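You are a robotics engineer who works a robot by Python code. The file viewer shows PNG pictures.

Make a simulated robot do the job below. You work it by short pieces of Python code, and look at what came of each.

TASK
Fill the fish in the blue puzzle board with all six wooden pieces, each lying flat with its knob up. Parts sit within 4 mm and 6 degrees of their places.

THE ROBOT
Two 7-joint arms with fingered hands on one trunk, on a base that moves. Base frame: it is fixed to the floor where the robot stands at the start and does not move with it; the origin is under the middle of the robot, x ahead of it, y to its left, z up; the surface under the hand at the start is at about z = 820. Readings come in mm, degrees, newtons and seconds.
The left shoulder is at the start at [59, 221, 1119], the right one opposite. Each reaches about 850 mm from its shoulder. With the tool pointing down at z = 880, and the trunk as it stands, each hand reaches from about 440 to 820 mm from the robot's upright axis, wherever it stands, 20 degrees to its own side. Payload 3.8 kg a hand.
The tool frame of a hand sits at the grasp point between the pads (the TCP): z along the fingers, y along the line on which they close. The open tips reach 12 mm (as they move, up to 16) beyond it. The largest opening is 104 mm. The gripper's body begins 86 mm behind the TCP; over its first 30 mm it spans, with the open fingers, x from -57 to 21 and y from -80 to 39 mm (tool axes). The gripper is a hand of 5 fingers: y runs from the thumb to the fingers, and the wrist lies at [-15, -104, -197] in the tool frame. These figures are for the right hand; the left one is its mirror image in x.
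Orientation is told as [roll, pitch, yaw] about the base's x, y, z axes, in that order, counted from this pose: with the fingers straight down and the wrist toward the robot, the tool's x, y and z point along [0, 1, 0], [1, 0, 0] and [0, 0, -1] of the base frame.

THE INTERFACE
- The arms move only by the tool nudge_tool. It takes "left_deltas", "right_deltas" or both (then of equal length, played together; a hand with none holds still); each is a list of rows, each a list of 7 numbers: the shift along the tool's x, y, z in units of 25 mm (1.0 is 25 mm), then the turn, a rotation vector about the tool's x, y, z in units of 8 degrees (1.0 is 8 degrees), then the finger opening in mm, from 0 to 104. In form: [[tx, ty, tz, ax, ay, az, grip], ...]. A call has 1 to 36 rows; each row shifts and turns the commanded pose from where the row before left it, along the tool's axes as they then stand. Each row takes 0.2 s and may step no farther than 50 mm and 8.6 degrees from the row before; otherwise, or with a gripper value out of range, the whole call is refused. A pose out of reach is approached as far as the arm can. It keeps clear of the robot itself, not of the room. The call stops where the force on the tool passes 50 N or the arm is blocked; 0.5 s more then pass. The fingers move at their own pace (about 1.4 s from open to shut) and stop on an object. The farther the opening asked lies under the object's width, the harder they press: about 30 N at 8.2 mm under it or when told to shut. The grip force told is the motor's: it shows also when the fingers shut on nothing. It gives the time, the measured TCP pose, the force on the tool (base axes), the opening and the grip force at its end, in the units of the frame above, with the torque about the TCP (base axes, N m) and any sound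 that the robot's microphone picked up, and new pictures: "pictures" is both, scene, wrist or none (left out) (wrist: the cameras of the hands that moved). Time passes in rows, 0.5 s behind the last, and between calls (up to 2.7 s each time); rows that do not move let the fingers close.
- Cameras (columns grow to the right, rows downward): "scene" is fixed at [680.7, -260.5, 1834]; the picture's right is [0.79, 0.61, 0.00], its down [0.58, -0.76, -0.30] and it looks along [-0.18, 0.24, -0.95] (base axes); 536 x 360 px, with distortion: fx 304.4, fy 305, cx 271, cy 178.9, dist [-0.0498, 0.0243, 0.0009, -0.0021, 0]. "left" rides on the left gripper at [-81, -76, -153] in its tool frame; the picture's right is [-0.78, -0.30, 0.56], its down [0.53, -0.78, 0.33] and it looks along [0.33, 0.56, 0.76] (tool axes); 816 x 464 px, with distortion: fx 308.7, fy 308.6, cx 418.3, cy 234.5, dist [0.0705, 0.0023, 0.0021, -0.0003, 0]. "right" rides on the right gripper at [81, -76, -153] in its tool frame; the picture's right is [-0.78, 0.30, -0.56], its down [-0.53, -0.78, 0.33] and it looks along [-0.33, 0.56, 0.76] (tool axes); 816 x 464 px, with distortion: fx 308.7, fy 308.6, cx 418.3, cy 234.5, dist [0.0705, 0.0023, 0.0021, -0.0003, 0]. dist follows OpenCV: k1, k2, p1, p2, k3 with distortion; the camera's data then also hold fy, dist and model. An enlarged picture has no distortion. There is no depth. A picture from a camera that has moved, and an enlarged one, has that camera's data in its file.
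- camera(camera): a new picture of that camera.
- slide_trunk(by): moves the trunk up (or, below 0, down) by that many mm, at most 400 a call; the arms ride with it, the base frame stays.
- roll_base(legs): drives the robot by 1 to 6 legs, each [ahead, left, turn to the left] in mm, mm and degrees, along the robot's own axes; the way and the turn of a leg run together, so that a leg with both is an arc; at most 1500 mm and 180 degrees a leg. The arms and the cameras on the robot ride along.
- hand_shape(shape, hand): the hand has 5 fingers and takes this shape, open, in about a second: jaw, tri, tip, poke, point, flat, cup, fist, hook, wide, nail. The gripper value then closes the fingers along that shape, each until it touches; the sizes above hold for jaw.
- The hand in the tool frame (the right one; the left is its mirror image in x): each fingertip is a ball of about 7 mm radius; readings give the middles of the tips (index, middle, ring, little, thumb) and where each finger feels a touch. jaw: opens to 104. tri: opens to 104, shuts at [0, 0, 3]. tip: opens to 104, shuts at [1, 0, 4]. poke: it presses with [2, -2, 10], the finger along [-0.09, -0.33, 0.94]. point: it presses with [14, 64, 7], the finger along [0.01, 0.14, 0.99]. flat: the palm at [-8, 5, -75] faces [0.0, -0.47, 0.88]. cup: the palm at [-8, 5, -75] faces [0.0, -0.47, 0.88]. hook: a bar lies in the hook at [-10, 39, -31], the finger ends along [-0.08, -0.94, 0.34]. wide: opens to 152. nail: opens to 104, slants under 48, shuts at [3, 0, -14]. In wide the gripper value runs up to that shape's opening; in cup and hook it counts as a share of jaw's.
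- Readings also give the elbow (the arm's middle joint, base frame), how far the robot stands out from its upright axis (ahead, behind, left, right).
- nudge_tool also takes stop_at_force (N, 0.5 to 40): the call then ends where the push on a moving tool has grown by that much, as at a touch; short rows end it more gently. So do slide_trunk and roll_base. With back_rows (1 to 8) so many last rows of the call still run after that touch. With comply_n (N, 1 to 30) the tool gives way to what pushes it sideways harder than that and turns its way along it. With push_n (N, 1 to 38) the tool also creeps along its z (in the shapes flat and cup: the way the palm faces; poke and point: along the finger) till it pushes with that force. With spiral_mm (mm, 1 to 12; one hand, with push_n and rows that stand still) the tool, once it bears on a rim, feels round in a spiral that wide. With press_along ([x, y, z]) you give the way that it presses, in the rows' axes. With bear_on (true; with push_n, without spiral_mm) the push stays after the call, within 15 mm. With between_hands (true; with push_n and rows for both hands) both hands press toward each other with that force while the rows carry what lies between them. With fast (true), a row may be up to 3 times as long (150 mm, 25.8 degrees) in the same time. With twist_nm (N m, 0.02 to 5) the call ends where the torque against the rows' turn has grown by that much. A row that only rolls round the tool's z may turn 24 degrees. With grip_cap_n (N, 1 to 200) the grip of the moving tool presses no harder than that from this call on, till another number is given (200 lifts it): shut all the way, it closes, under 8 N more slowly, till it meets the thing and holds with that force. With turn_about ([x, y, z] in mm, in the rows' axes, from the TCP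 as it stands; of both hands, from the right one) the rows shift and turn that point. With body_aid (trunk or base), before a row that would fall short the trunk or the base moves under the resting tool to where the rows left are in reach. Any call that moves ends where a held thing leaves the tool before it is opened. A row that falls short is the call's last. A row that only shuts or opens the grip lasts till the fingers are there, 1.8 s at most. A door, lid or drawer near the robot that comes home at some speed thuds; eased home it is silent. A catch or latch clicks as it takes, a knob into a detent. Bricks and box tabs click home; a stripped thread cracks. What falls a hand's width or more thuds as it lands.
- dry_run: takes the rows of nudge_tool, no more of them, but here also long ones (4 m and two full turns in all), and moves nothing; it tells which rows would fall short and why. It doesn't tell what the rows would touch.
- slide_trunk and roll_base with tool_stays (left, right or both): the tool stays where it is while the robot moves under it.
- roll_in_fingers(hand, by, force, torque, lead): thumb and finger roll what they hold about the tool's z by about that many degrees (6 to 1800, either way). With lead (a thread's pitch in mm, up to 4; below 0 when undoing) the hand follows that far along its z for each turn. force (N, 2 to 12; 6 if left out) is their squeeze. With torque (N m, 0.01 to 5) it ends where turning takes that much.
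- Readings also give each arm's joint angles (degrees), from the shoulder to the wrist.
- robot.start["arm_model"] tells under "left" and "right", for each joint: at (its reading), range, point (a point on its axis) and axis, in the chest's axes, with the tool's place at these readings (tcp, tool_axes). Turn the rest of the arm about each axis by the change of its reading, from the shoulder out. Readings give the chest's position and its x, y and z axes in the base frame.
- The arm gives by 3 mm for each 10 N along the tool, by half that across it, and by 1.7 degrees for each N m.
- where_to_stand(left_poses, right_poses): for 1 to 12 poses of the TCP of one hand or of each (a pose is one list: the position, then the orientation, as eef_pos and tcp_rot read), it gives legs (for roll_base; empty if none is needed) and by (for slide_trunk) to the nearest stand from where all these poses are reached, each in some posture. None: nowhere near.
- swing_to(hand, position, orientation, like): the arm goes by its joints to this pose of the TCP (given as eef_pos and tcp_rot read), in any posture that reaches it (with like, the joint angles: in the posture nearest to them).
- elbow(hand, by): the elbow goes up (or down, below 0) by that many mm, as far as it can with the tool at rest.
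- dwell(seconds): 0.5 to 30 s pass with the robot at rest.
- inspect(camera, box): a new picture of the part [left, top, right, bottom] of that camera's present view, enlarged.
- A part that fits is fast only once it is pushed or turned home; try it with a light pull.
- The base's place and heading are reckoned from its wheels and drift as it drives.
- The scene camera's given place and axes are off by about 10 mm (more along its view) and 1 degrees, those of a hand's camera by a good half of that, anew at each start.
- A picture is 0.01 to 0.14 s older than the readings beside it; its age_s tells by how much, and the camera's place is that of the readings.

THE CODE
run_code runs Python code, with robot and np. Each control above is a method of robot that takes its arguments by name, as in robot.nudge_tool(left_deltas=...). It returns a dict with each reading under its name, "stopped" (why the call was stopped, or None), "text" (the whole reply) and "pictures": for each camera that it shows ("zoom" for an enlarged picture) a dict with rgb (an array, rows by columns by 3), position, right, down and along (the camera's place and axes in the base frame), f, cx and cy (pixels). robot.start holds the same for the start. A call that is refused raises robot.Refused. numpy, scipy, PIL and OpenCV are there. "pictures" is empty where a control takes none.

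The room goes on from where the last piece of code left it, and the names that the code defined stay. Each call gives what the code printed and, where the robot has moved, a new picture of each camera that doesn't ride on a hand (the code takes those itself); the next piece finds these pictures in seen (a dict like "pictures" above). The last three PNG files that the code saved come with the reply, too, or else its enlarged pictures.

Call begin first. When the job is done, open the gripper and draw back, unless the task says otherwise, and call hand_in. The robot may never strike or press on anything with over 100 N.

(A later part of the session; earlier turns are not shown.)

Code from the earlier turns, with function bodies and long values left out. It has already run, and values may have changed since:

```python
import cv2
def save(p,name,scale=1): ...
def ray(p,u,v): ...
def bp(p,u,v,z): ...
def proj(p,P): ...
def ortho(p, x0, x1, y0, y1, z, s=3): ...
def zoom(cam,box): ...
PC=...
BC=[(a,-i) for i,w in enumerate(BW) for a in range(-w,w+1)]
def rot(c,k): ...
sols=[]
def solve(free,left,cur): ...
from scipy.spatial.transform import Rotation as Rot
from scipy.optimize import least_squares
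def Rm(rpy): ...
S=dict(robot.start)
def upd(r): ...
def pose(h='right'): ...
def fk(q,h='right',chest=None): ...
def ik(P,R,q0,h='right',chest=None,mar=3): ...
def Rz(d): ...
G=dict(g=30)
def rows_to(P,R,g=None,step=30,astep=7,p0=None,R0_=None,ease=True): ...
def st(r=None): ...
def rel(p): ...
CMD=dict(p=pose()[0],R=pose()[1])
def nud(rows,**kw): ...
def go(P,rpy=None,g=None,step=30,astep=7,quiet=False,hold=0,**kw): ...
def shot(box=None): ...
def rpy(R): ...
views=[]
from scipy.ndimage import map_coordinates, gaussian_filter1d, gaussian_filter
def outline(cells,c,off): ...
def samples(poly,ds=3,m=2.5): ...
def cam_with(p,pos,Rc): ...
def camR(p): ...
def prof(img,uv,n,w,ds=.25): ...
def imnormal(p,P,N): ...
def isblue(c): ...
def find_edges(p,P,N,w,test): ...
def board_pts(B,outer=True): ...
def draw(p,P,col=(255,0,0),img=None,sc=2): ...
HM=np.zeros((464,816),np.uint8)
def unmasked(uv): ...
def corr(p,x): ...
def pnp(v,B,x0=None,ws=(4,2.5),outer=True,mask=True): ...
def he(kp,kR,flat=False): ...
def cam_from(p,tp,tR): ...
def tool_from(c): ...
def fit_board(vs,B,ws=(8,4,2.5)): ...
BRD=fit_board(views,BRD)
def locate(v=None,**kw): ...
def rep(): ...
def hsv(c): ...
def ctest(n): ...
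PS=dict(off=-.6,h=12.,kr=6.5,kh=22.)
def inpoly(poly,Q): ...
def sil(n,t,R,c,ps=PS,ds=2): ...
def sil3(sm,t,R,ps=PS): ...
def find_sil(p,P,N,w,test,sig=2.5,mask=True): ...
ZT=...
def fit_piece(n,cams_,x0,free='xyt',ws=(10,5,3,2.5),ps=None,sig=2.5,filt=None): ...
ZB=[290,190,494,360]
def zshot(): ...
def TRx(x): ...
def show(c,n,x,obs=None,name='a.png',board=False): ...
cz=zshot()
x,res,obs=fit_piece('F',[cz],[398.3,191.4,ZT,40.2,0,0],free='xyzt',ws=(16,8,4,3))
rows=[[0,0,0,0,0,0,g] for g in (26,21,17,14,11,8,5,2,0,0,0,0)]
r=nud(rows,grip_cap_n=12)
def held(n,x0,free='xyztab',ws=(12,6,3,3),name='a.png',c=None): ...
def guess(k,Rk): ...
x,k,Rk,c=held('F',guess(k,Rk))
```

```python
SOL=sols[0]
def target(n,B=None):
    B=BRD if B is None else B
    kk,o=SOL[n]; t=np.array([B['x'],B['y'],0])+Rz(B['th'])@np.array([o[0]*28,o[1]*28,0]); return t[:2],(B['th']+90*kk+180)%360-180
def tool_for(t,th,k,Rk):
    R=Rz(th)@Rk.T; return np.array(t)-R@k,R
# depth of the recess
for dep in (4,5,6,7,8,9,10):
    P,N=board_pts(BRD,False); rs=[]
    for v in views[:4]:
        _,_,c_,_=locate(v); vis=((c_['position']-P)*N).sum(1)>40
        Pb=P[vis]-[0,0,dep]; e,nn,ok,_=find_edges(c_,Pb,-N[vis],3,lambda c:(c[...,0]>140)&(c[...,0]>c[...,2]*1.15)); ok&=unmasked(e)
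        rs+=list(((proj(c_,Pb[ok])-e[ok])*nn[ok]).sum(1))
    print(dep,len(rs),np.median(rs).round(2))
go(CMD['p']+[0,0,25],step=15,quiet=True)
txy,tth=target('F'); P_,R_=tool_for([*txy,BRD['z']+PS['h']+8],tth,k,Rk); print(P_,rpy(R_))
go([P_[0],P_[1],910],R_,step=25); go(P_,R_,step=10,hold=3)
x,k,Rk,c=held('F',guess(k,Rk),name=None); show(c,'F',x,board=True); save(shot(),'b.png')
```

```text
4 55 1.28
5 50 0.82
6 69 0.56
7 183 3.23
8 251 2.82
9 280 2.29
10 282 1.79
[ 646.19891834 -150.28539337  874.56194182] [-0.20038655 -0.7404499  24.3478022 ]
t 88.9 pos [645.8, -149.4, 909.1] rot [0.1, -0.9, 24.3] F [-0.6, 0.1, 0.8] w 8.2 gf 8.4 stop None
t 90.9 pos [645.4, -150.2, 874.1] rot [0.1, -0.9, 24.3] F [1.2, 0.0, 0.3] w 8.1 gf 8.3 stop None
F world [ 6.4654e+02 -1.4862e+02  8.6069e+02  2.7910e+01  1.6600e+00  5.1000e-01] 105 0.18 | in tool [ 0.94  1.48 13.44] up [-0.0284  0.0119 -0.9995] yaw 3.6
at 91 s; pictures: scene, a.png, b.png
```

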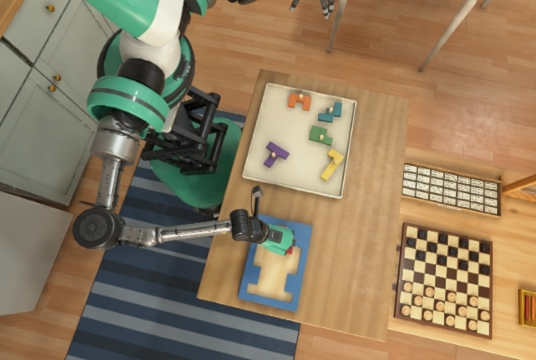

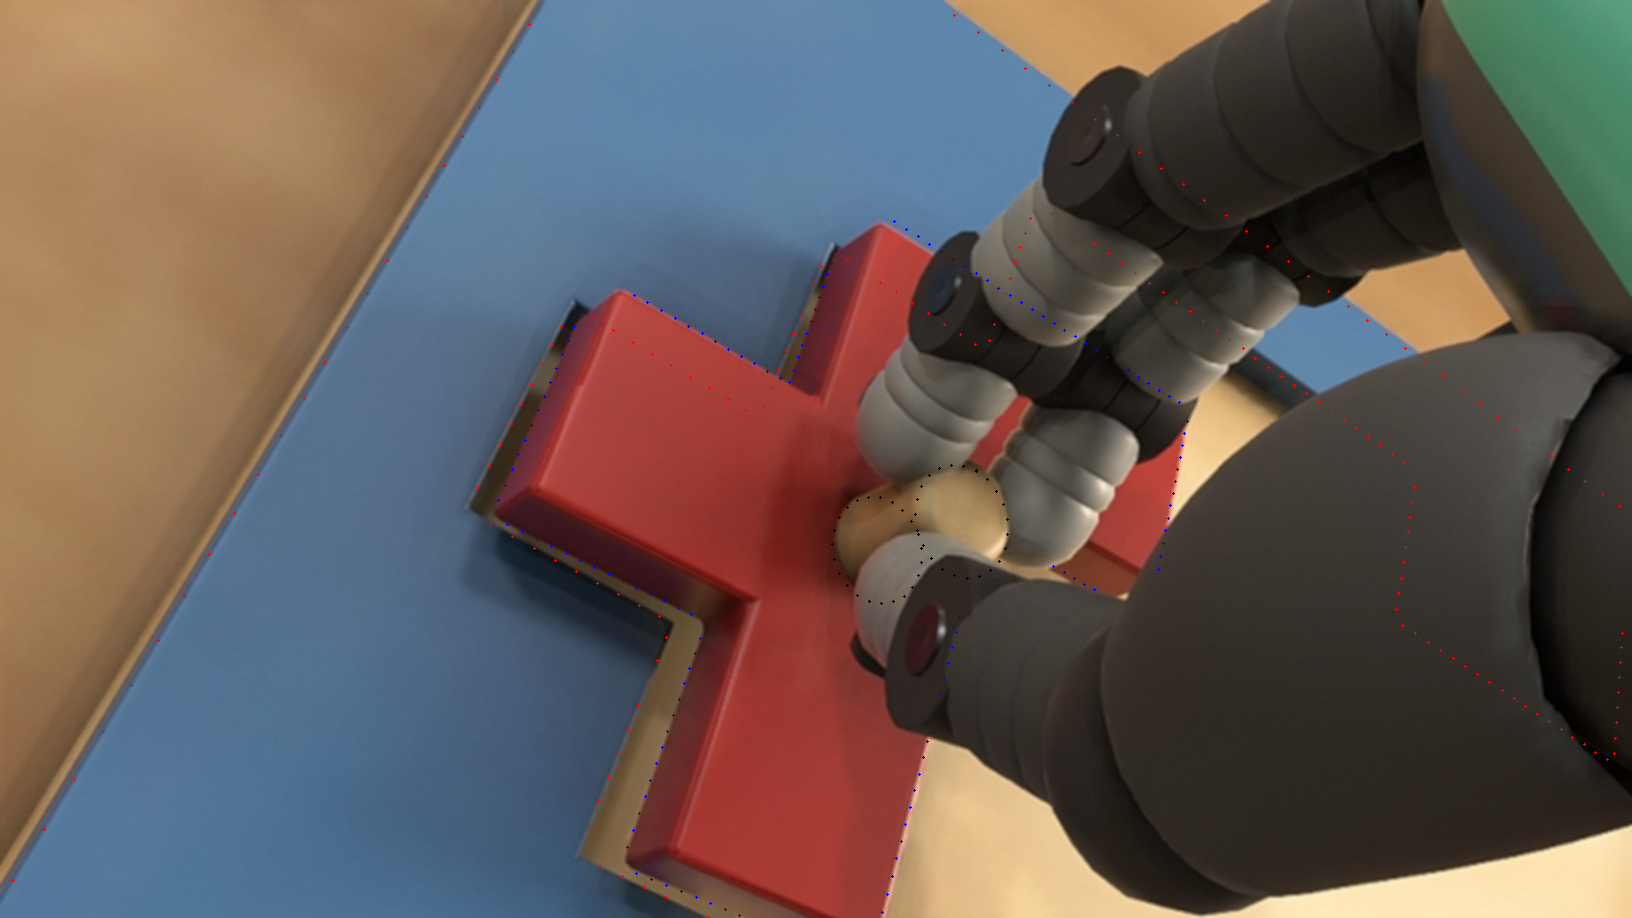

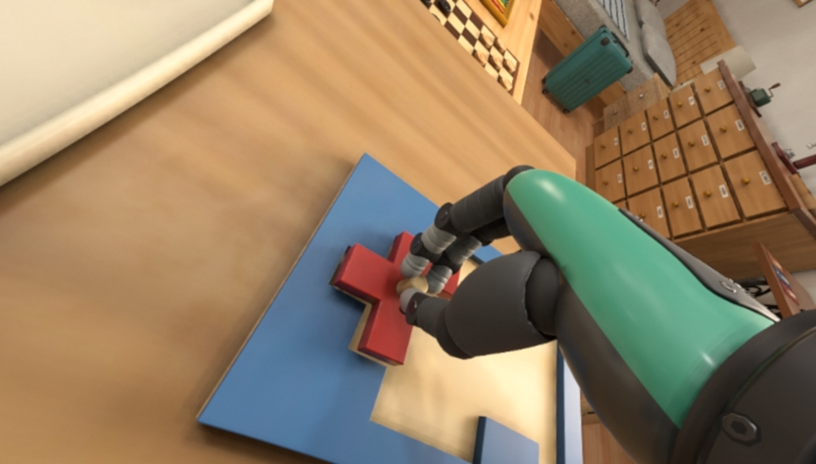

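```python
def find_grad(p,P,N,w,test,sig=3,mask=True):
    """strongest colour step within w px whose inner side is piece colour and outer side is less so"""
    img=p['rgb'].astype(np.float32); uv,n=imnormal(p,P,N); H,W=img.shape[:2]
    s,c=prof(img,uv,n,w+4); cs=gaussian_filter1d(c,sig,axis=1); gr=np.linalg.norm(np.gradient(cs,axis=1),axis=2)*4
    pos=np.zeros(len(P)); ok=np.zeros(len(P),bool); ins=test(cs); outc=np.zeros((len(P),3))
    for i in range(len(P)):
        if not(6<uv[i,0]<W-6 and 6<uv[i,1]<H-6): continue
        g=gr[i]; pk=[j for j in range(16,len(s)-16) if g[j]>=g[j-1] and g[j]>g[j+1] and g[j]>5 and ins[i,j-16:j-5].any() and not ins[i,j+10:j+16].any()]
        if not pk: continue
        k=max(pk,key=lambda j:g[j]); d=(g[k-1]-g[k+1])/(2*(g[k-1]-2*g[k]+g[k+1])+1e-9); pos[i]=s[k]+d*.25; ok[i]=True; outc[i]=cs[i,k+14]
    e=uv+n*pos[:,None]
    if mask and 'dist' in p: ok&=unmasked(e)
    return e,n,ok,outc
find_sil_old=find_sil; find_sil=find_grad
x,res,obs=fit_piece('F',[c],x,free='xyztab',ws=(8,5,3,3)); print(x.round(2),len(res),np.percentile(abs(res),[50,75,90]).round(2))
img=show(c,'F',x,obs,name=None); save(img[180:918,440:1280],'a.png',1.6)
```

```text
[ 6.4653e+02 -1.4860e+02  8.6070e+02  2.7870e+01  1.5600e+00  5.5000e-01] 116 [0.19 0.38 0.59]
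at 91 s; pictures: a.png
```

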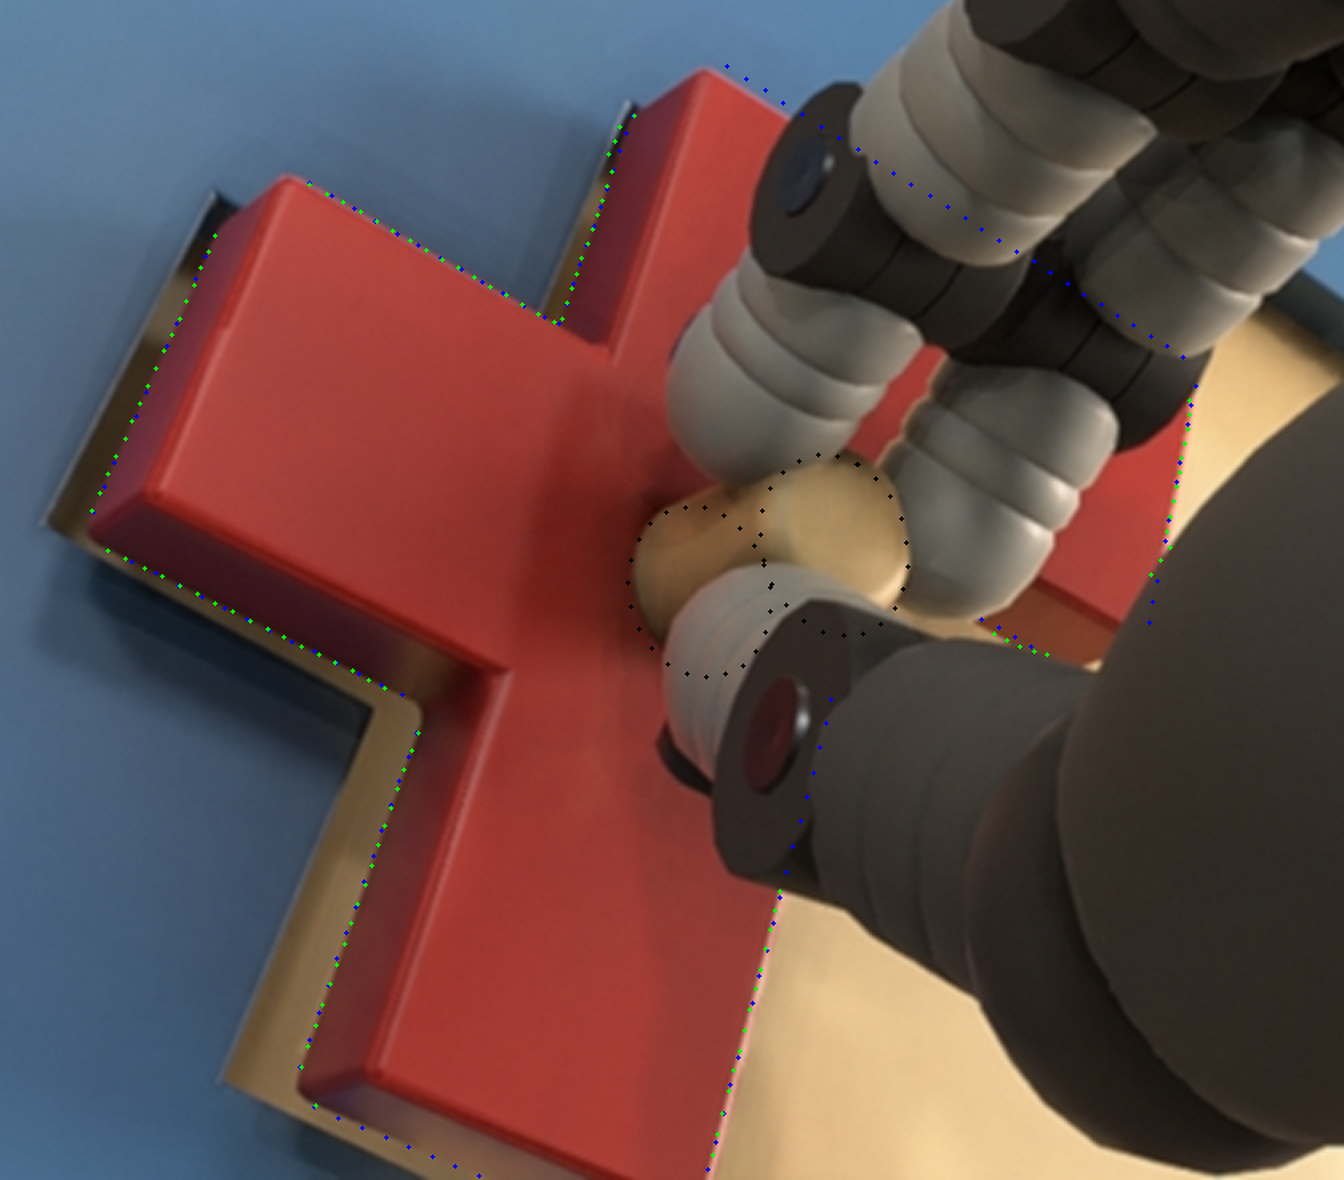

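```python
def fit_piece(n,cams_,x0,free='xyt',ws=(10,5,3,2.5),ps=None,sig=3,filt=None,ds=.8):
    ps=PS if ps is None else ps; x=np.array(x0,float)
    idx=[i for i,k in enumerate('xyztab') if k in free]
    for w in ws:
        obs=[]; t,R=TRx(x)
        for c in cams_:
            sm=sil(n,t,R,c,ps,ds=ds); P,N=sil3(sm,t,R,ps); e,nn,ok,oc=find_sil(c,P,N,w,ctest(n),sig)
            if filt is not None: ok&=filt(c,P,e,oc)
            if ok.sum()>5: obs.append((c,tuple(a[ok] for a in sm),e[ok],nn[ok]))
        def f(y):
            xx=x.copy(); xx[idx]=y; t,R=TRx(xx)
            return np.concatenate([((proj(c,sil3(sm,t,R,ps)[0])-e)*nn).sum(1) for c,sm,e,nn in obs])
        s=least_squares(f,x[idx],loss='soft_l1',f_scale=max(.4,w/6)); x[idx]=s.x
    return x,s.fun,obs
ZB=[290,195,500,395]
c=zshot()
x,res,obs=fit_piece('F',[c],x,free='xyztab',ws=(8,8,6,5,4)); print(x.round(2),len(res),np.percentile(abs(res),[50,75,90,97]).round(2))
img=show(c,'F',x,obs,name=None); save(img[100:918,440:1280],'a.png',1.6)
```

```text
[ 6.4678e+02 -1.4854e+02  8.6018e+02  2.7440e+01  3.6000e-01  1.3800e+00] 245 [0.47 0.67 2.17 3.75]
at 91 s; pictures: a.png
```

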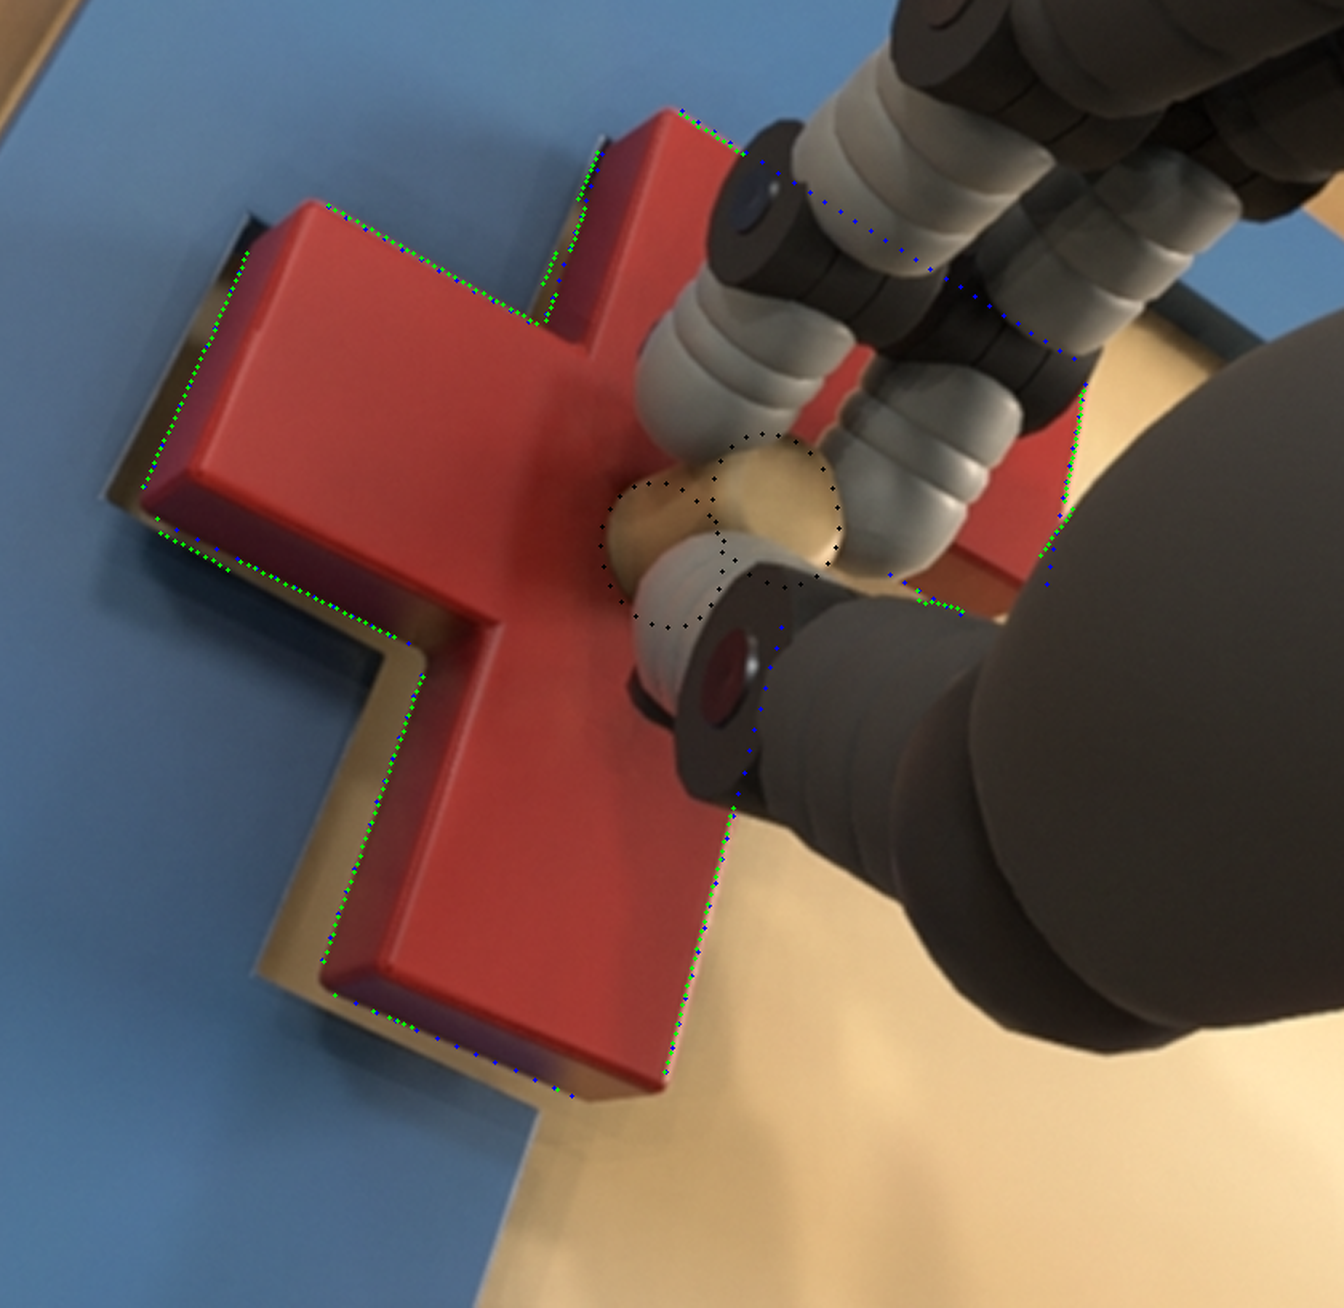

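```python
PLACED={}
def occluded(c,P,pcs,mar=2):
    occ=np.zeros(len(P),bool)
    for n,x in pcs.items():
        t,R=TRx(x); o=R.T@(c['position']-t); Q=(P-t)@R; poly=outline(PC[n],28,PS['off'])
        for zz in np.linspace(0,-PS['h'],4):
            s=(zz-o[2])/(Q[:,2]-o[2]); X=o[:2]+(Q[:,:2]-o[:2])*s[:,None]; occ|=(inpoly(poly,X)>-mar)&(s<1.0)
        for zz in np.linspace(0,18,4):
            s=(zz-o[2])/(Q[:,2]-o[2]); X=o[:2]+(Q[:,:2]-o[:2])*s[:,None]; occ|=(np.linalg.norm(X,axis=1)<8)&(s<1)
    return occ
cv2.fillPoly(HM,[np.array([(396,288),(398,255),(410,235),(440,200),(470,260),(450,320),(400,320)])],1)
def cam_board(v,pcs,ws=(6,3,2),prior=True):
    c=cam_from(v,v['tp'],v['tR']); P,N=board_pts(BRD); x=np.zeros(6)
    for w in ws:
        cc=corr(c,x); e,n,ok,_=find_edges(cc,P,N,w,isblue)
        if 'dist' in v: ok&=unmasked(e)
        ok&=~occluded(cc,P,pcs,mar=.5)
        s=least_squares(lambda x:np.r_[((proj(corr(c,x),P[ok])-e[ok])*n[ok]).sum(1),x[:3]*.03,x[3:]*.3],x,loss='soft_l1' if w>3 else 'cauchy',f_scale=.3); x=s.x
    return corr(c,x),x,s.fun[:-6],e[ok]
H={}
def measure(n,name='a.png',free='xyztab',ws=(12,8,5,3,2)):
    v=shot(); xg=guess(H['k'],H['Rk'])
    c,xc,rb,eb=cam_board(v,{**PLACED,n:xg}); z=shot(ZB); cz=cam_with(z,c['position'],camR(c)); tp,tR=tool_from(c)
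    t=tp+tR@H['k']; R=tR@H['Rk']; th=np.degrees(np.arctan2(R[1,0],R[0,0])); xg=np.r_[t,th,np.degrees(Rot.from_matrix(R@Rz(th).T).as_rotvec())[:2]]
    x,res,obs=fit_piece(n,[cz],xg,free=free,ws=ws); t,R=TRx(x)
    H.update(k=tR.T@(t-tp),Rk=tR.T@R,tp=tp,tR=tR,x=x,c=c,cz=cz,v=v)
    txy,tth=target(n); b=t-R[:,2]*PS['h']; Rb=Rz(BRD['th'])
    poly=np.c_[outline(PC[n],28,PS['off']),np.full(len(outline(PC[n],28,0)),-PS['h'])]; W=poly@R.T+t
    W0=poly@Rz(tth).T+np.r_[txy,0]
    H['err']=(Rb.T@np.r_[b[:2]-txy,0])[:2]; H['dth']=(x[3]-tth+180)%360-180; H['low']=W[:,2].min()-BRD['z']; H['high']=W[:,2].max()-BRD['z']; H['worst']=abs((W-W0)[:,:2]@Rb[:2,:2]).max()
    print(f"{n}: err ab {H['err'].round(2)} dth {H['dth']:.2f} tilt {x[4:].round(2)} bottom over board {H['low']:.1f}..{H['high']:.1f} worst {H['worst']:.2f} | fit {len(res)} {np.median(abs(res)):.2f} board {len(rb)} {np.median(abs(rb)):.2f} dc {xc.round(1)} | k {H['k'].round(1)} gf {S['right_grip_force']} F {S['right_ft_force']}")
    if name: show(cz,n,x,obs,name,board=True)
def correct(n,hb,off=(0,0),tilt=True,dth=0,**kw):
    """put the piece's bottom hb over the board top, on its place"""
    txy,tth=target(n); t,R=TRx(H['x']); txy=txy+(Rz(BRD['th'])@np.r_[off,0])[:2]
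    Rn=Rz(tth+dth) if tilt else Rz(tth+dth-H['x'][3])@R
    dR=Rn@R.T; tn=np.r_[txy,BRD['z']+hb]+Rn[:,2]*PS['h']
    tpn=tn+dR@(H['tp']-t)
    return go(CMD['p']+tpn-H['tp'],dR@CMD['R'],**{**dict(step=4,astep=2,hold=2,quiet=True),**kw})
t,R=TRx(x); H.update(k=c['tR'].T@(t-c['tp']),Rk=c['tR'].T@R)
measure('F',None); correct('F',3); measure('F')
```

```text
F: err ab [-1.06  0.79] dth 2.46 tilt [0.3  1.74] bottom over board 4.4..7.5 worst 2.84 | fit 239 0.36 board 115 0.11 dc [ 0.5 -1.2  1.4 -0.4 -0.2 -0.1] | k [ 0.9  1.7 13.9] gf 8.3 F [1.2, 0.0, 0.3]
F: err ab [-0.48  0.11] dth -0.24 tilt [-0.06 -0.23] bottom over board 3.8..4.3 worst 0.65 | fit 254 0.32 board 118 0.11 dc [-0.5 -2.2  0.3 -0.3  0.1  0. ] | k [ 0.9  1.7 14. ] gf 8.2 F [0.3, 0.3, 0.5]
at 92 s; pictures: scene, a.png
```

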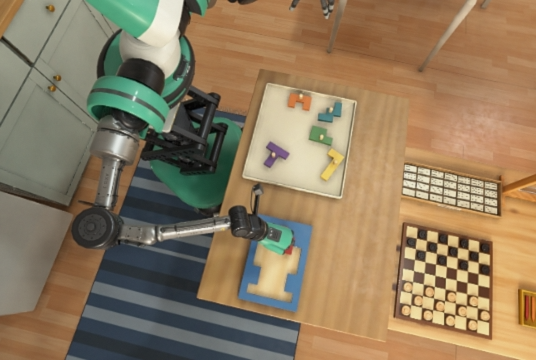

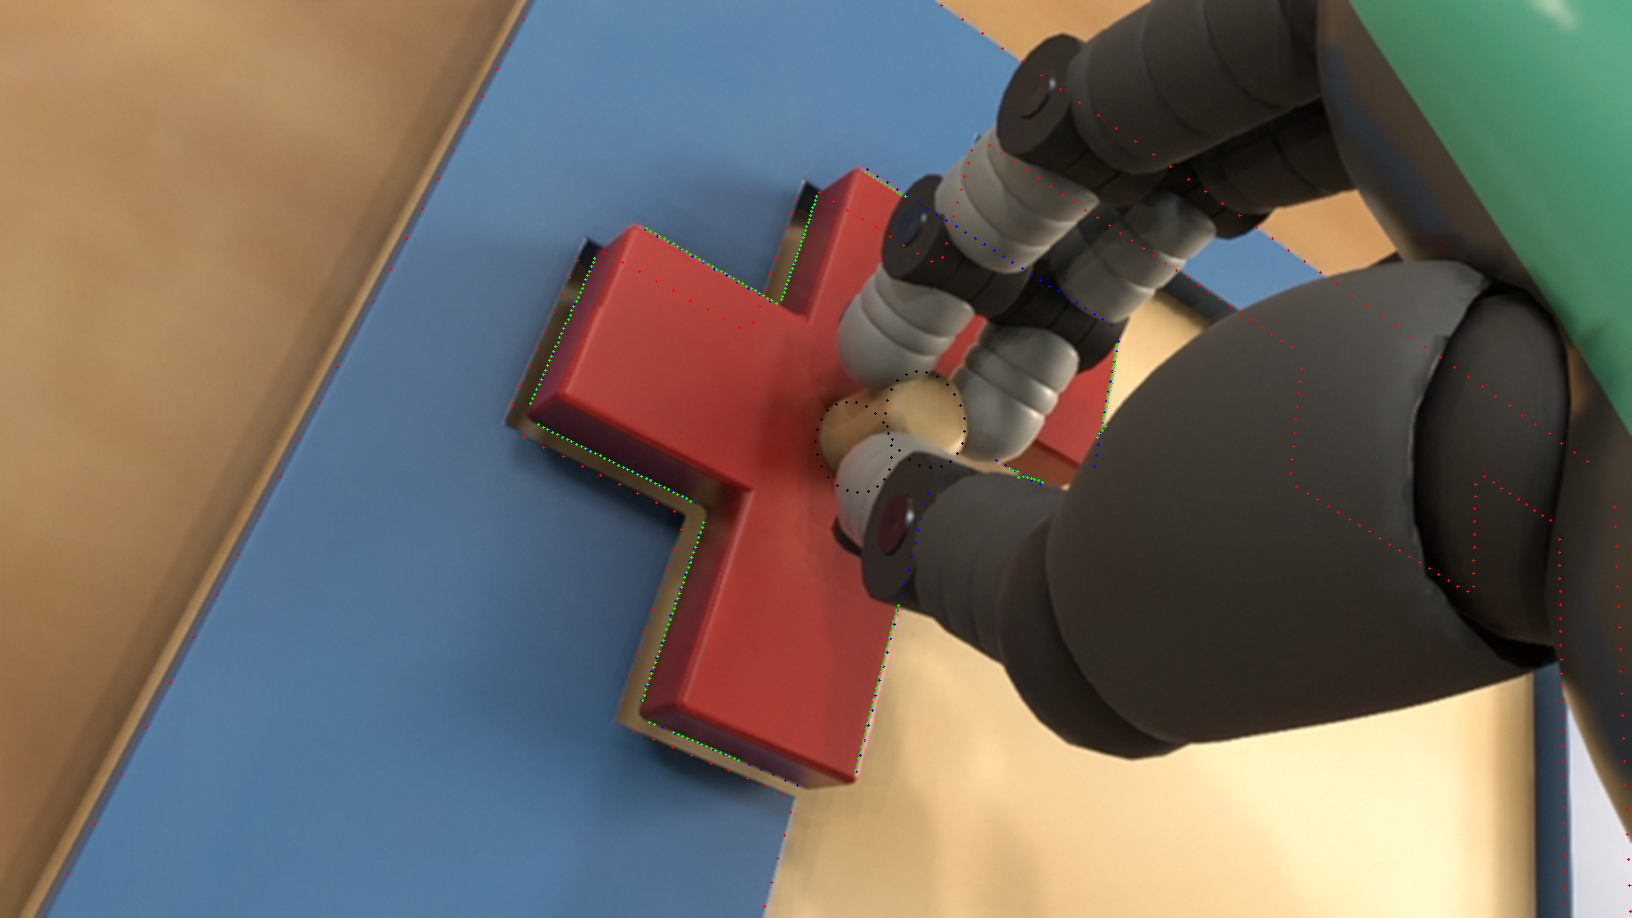

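```python
def zoff(v,z):
    Hh,Ww=z['rgb'].shape[:2]; U,V=np.meshgrid(np.arange(Ww),np.arange(Hh))
    D=((U-z['cx'])/z['f'])[...,None]*z['right']+((V-z['cy'])/z['f'])[...,None]*z['down']+z['along']
    uv=proj(v,D.reshape(-1,3)*100+v['position']).astype(np.float32).reshape(Hh,Ww,2)
    w=cv2.remap(v['rgb'],uv[...,0],uv[...,1],cv2.INTER_CUBIC)
    a=cv2.GaussianBlur(w.astype(np.float32).mean(2),(0,0),1.5); b=cv2.GaussianBlur(z['rgb'].astype(np.float32).mean(2),(0,0),2.2)
    M=np.eye(2,3,dtype=np.float32); cc,M=cv2.findTransformECC(a,b,M,cv2.MOTION_AFFINE,(3,100,1e-6),None,1)
    pts=np.array([[100,100,1],[408,230,1],[700,400,1]]); return cc,z['f']/v['f'],(pts@M.T-pts[:,:2]).round(2)
v=shot()
for box in (ZB,[300,230,504,346],[340,230,476,307],[200,130,600,400]):
    z=shot(box); print(box,z['rgb'].shape,z['f'],z['cx'],z['cy'],zoff(v,z))
```

```text
[290, 195, 500, 395] (459, 816, 3) 720.6 461.0 92.2 (0.99692428706857, 2.3343051506316814, array([[0.41, 0.23],
       [0.33, 0.52],
       [0.26, 0.88]]))
[300, 230, 504, 346] (459, 816, 3) 1233.9 471.4 18.2 (0.9876575640150795, 3.9970845481049566, array([[0.93, 0.75],
       [0.7 , 1.36],
       [0.52, 1.96]]))
[340, 230, 476, 307] (459, 816, 3) 1848.3 468.9 26.8 (0.9642086857469042, 5.987366375121478, array([[0.25, 2.34],
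       [0.72, 2.14],
       [1.33, 1.74]]))
[200, 130, 600, 400] (459, 816, 3) 533.3 436.8 179.4 (0.9960979415924914, 1.7275672173631356, array([[0.34, 0.15],
       [0.28, 0.29],
       [0.23, 0.44]]))
at 92 s; pictures: 157_zoom.png, 158_zoom.png, 159_zoom.png
```

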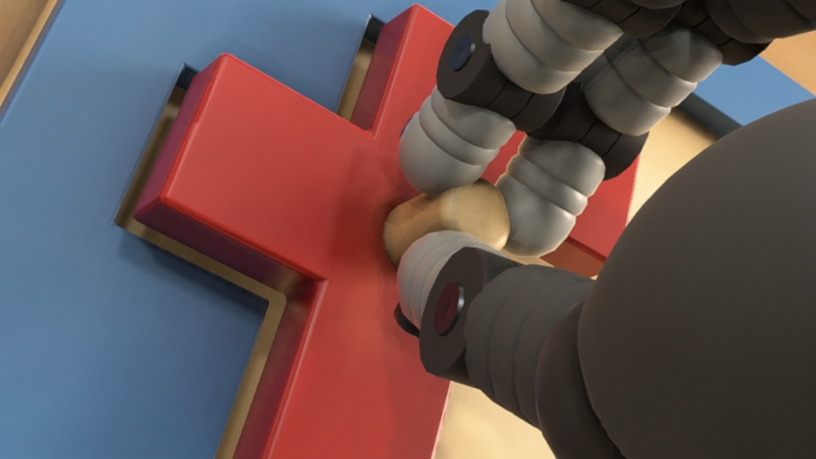

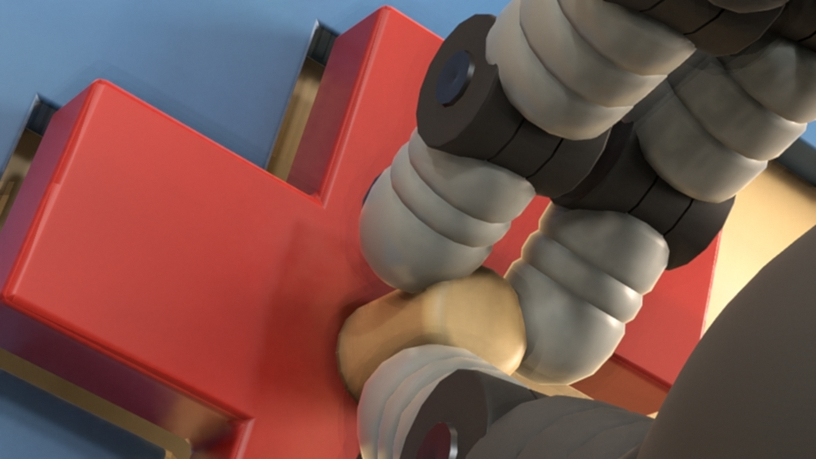

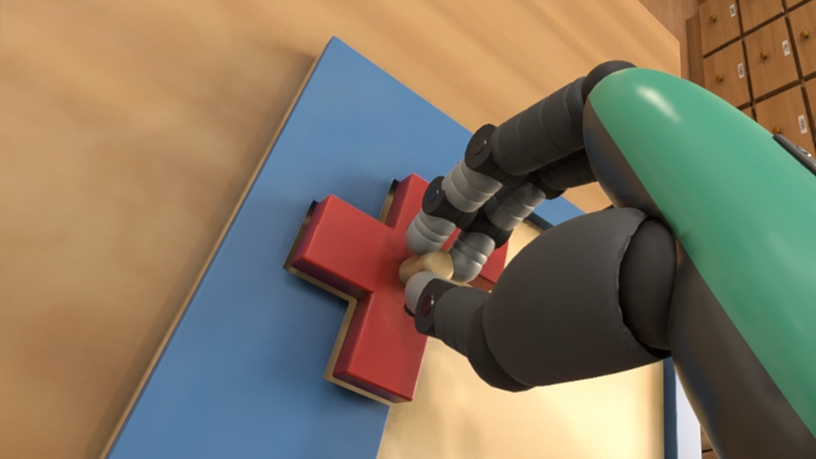

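```python
correct('F',-3,step=2,stop_at_force=4); measure('F',None)
if H['high']<-1.5:
    correct('F',-6,step=2,stop_at_force=4); measure('F'); print(S.get('right_mean force'))
```

```text
F: err ab [ 4.35 -3.47] dth 0.60 tilt [-0.29 -1.7 ] bottom over board -11.8..-8.8 worst 4.77 | fit 198 0.15 board 120 0.09 dc [ 0.3 -0.2  0.6 -0.2  0.2 -0.1] | k [-1.7  5.5 20.7] gf 9.3 F [-0.6, -0.7, -0.6]
F: err ab [ 1.66 -0.32] dth -0.10 tilt [-3.21 -0.99] bottom over board -6.0..-1.3 worst 1.73 | fit 219 0.49 board 125 0.12 dc [ 1.9 -1.3  1.2 -0.3 -0.3  0.3] | k [-0.7  5.5 18.1] gf 12.4 F [2.4, -1.0, -0.7]
[1.27, -1.08, -0.09]
at 96 s; pictures: scene, a.png
```

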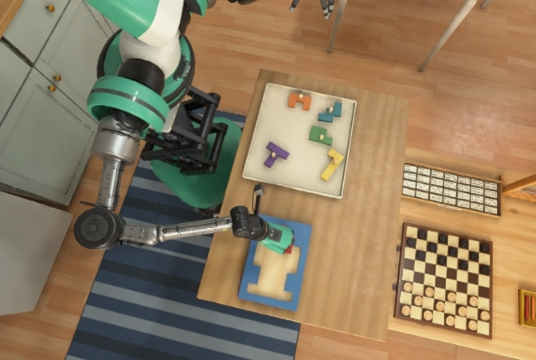

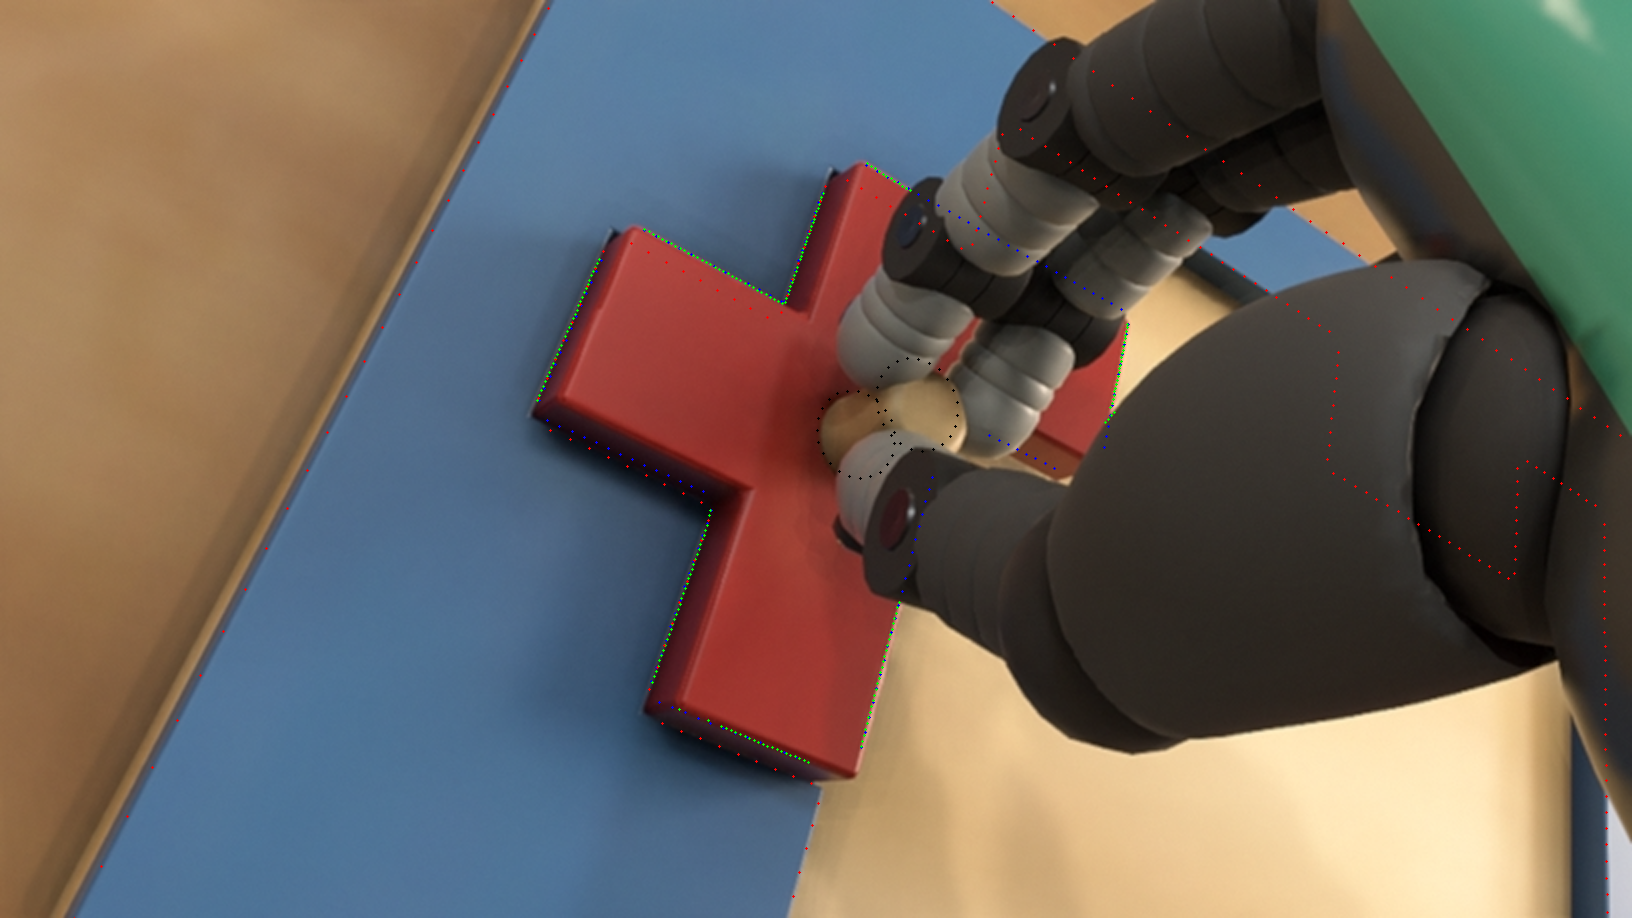

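```python
def vis_filter(n):
    others={m:x for m,x in PLACED.items() if m!=n}; cav=outline(BC,28,BRD['m']); Rb=Rz(BRD['th']); b0=np.array([BRD['x'],BRD['y'],BRD['z']])
    def filt(c,P,e,oc):
        o=Rb.T@(c['position']-b0); Q=(P-b0)@Rb; s=(0-o[2])/(Q[:,2]-o[2]); X=o[:2]+(Q[:,:2]-o[:2])*s[:,None]
        ok=(Q[:,2]>1.)|(inpoly(cav,X)>1.5)
        return ok&~occluded(c,P,others,mar=1.0)
    return filt
def fit_piece(n,cams_,x0,free='xyt',ws=(10,5,3,2.5),ps=None,sig=3,filt=None,ds=.8,prior=None):
    ps=PS if ps is None else ps; x=np.array(x0,float); x0=x.copy()
    idx=[i for i,k in enumerate('xyztab') if k in free]
    pw=np.zeros(6) if prior is None else np.array(prior)
    for w in ws:
        obs=[]; t,R=TRx(x)
        for c in cams_:
            sm=sil(n,t,R,c,ps,ds=ds); P,N=sil3(sm,t,R,ps); e,nn,ok,oc=find_sil(c,P,N,w,ctest(n),sig)
            if filt is not None: ok&=filt(c,P,e,oc)
            if ok.sum()>5: obs.append((c,tuple(a[ok] for a in sm),e[ok],nn[ok]))
        fs=max(.4,w/6)
        def f(y):
            xx=x.copy(); xx[idx]=y; t,R=TRx(xx)
            r=np.concatenate([((proj(c,sil3(sm,t,R,ps)[0])-e)*nn).sum(1) for c,sm,e,nn in obs])
            r=np.sign(r)*fs*np.sqrt(2*(np.sqrt(1+(r/fs)**2)-1))
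            return np.r_[r,(xx-x0)*pw]
        s=least_squares(f,x[idx]); x[idx]=s.x
    return x,s.fun[:-6],obs
def measure(n,name='a.png',free='xyztab',ws=(10,7,5,3,2),prior=(.3,.3,2,.3,1,1),keep=True):
    v=shot(); xg=guess(H['k'],H['Rk'])
    c,xc,rb,eb=cam_board(v,{**PLACED,n:xg}); z=shot(ZB); cz=cam_with(z,c['position'],camR(c)); tp,tR=tool_from(c)
    t=tp+tR@H['k']; R=tR@H['Rk']; th=np.degrees(np.arctan2(R[1,0],R[0,0])); xg=np.r_[t,th,np.degrees(Rot.from_matrix(R@Rz(th).T).as_rotvec())[:2]]
    x,res,obs=fit_piece(n,[cz],xg,free=free,ws=ws,filt=vis_filter(n),prior=prior); t,R=TRx(x); kk=tR.T@(t-tp)
    if keep: H.update(k=kk,Rk=tR.T@R)
    H.update(tp=tp,tR=tR,x=x,c=c,cz=cz,v=v,dx=x-xg)
    txy,tth=target(n); b=t-R[:,2]*PS['h']; Rb=Rz(BRD['th'])
    poly=np.c_[outline(PC[n],28,PS['off']),np.full(len(outline(PC[n],28,0)),-PS['h'])]; W=poly@R.T+t
    W0=poly@Rz(tth).T+np.r_[txy,0]
    H['err']=(Rb.T@np.r_[b[:2]-txy,0])[:2]; H['dth']=(x[3]-tth+180)%360-180; H['low']=W[:,2].min()-BRD['z']; H['high']=W[:,2].max()-BRD['z']; H['worst']=abs((W-W0)[:,:2]@Rb[:2,:2]).max()
    print(f"{n}: err ab {H['err'].round(2)} dth {H['dth']:.2f} tilt {x[4:].round(2)} bottom {H['low']:.1f}..{H['high']:.1f} worst {H['worst']:.2f} | fit {len(res)} {np.median(abs(res)):.2f} board {len(rb)} {np.median(abs(rb)):.2f} dc {xc.round(1)} | k {kk.round(1)} slip {H['dx'].round(1)} gf {S['right_grip_force']} F {S.get('right_mean force')}")
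    if name: show(cz,n,x,obs,name,board=True)
def measure_in(n,name='a.png'): measure(n,name,prior=(.5,.5,15,.5,8,8),keep=False)
np.set_printoptions(suppress=True,linewidth=200)
# restore the in-hand pose from the free-hanging picture
xh,_,_=fit_piece('F',[c],[646.78,-148.54,860.18,27.44,.36,1.38],free='xyztab',ws=(4,3,2)); t,R=TRx(xh); H.update(k=c['tR'].T@(t-c['tp']),Rk=c['tR'].T@R); print(xh,H['k'])
measure_in('F'); print(H['tp'],CMD['p'],rpy(H['tR']),rpy(CMD['R']))
```

```text
[ 646.77993    -148.57542235  860.21030408   27.36126645    0.39774355    1.34283185] [ 0.8884911   1.70780226 13.91980988]
F: err ab [-1.47  1.57] dth -0.46 tilt [-0.06  1.52] bottom -0.6..1.9 worst 1.90 | fit 147 0.39 board 103 0.10 dc [ 1.5 -1.9  1.1 -0.4 -0.1  0.2] | k [ 0.3  2.5 13.9] slip [ 0.9 -0.3  0.   0.1 -0.1 -0.3] gf 12.4 F [1.27, -1.08, -0.09]
[ 644.3144654  -149.14833953  867.67975725] [ 642.79144658 -149.06535677  869.0504448 ] [-0.10768791 -0.26532175 21.28589965] [-0.1325632  -0.54377642 21.52887887]
at 96 s; pictures: a.png
```

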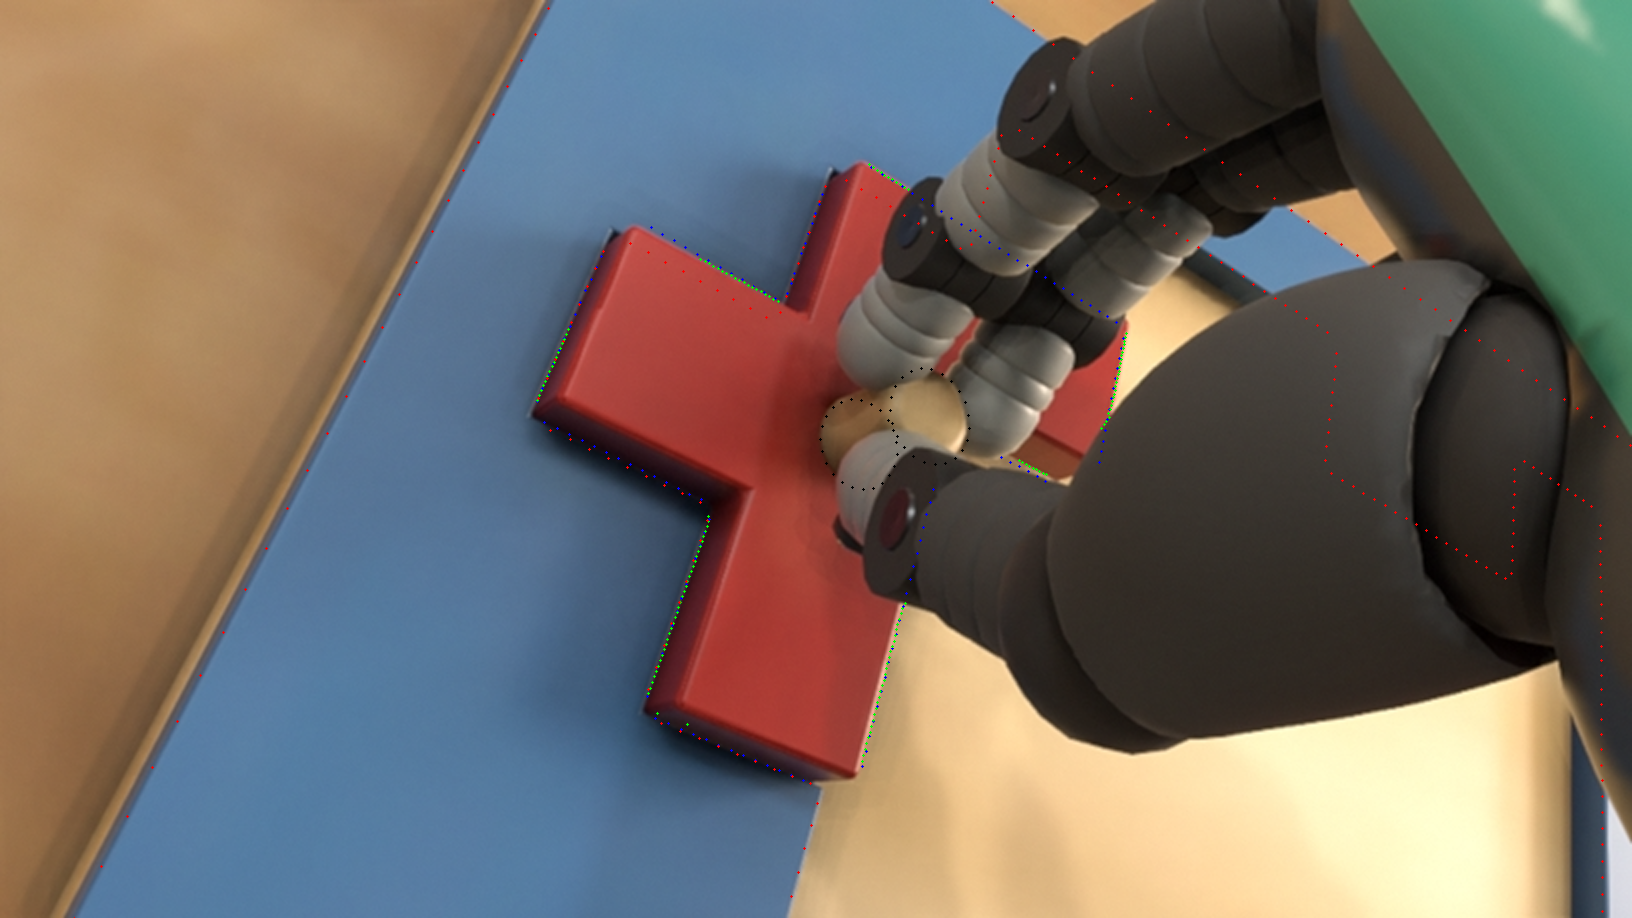

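```python
correct('F',3.5,tilt=False,off=(-.5,.3)); measure('F',None)
correct('F',2.5); measure('F')
```

```text
F: err ab [-2.5   2.09] dth 0.08 tilt [-0.28  2.46] bottom 1.3..5.4 worst 2.56 | fit 240 0.41 board 105 0.11 dc [ 1.2 -1.6  0.5 -0.4 -0.2  0.2] | k [ 1.4  1.  13.5] slip [-0.8  0.2  0.4  0.6 -0.3  0.5] gf 8.9 F [0.33, 0.03, -0.28]
F: err ab [ 1.06 -0.54] dth 0.85 tilt [1.76 0.45] bottom 1.6..4.2 worst 1.68 | fit 216 0.31 board 112 0.12 dc [ 1.7 -2.2  2.1 -0.5 -0.   0. ] | k [ 1.6  2.  14.2] slip [ 0.8  0.5 -0.7  0.6  1.4  0.5] gf 9.3 F [-0.14, 0.06, -0.23]
at 99 s; pictures: scene, a.png
```

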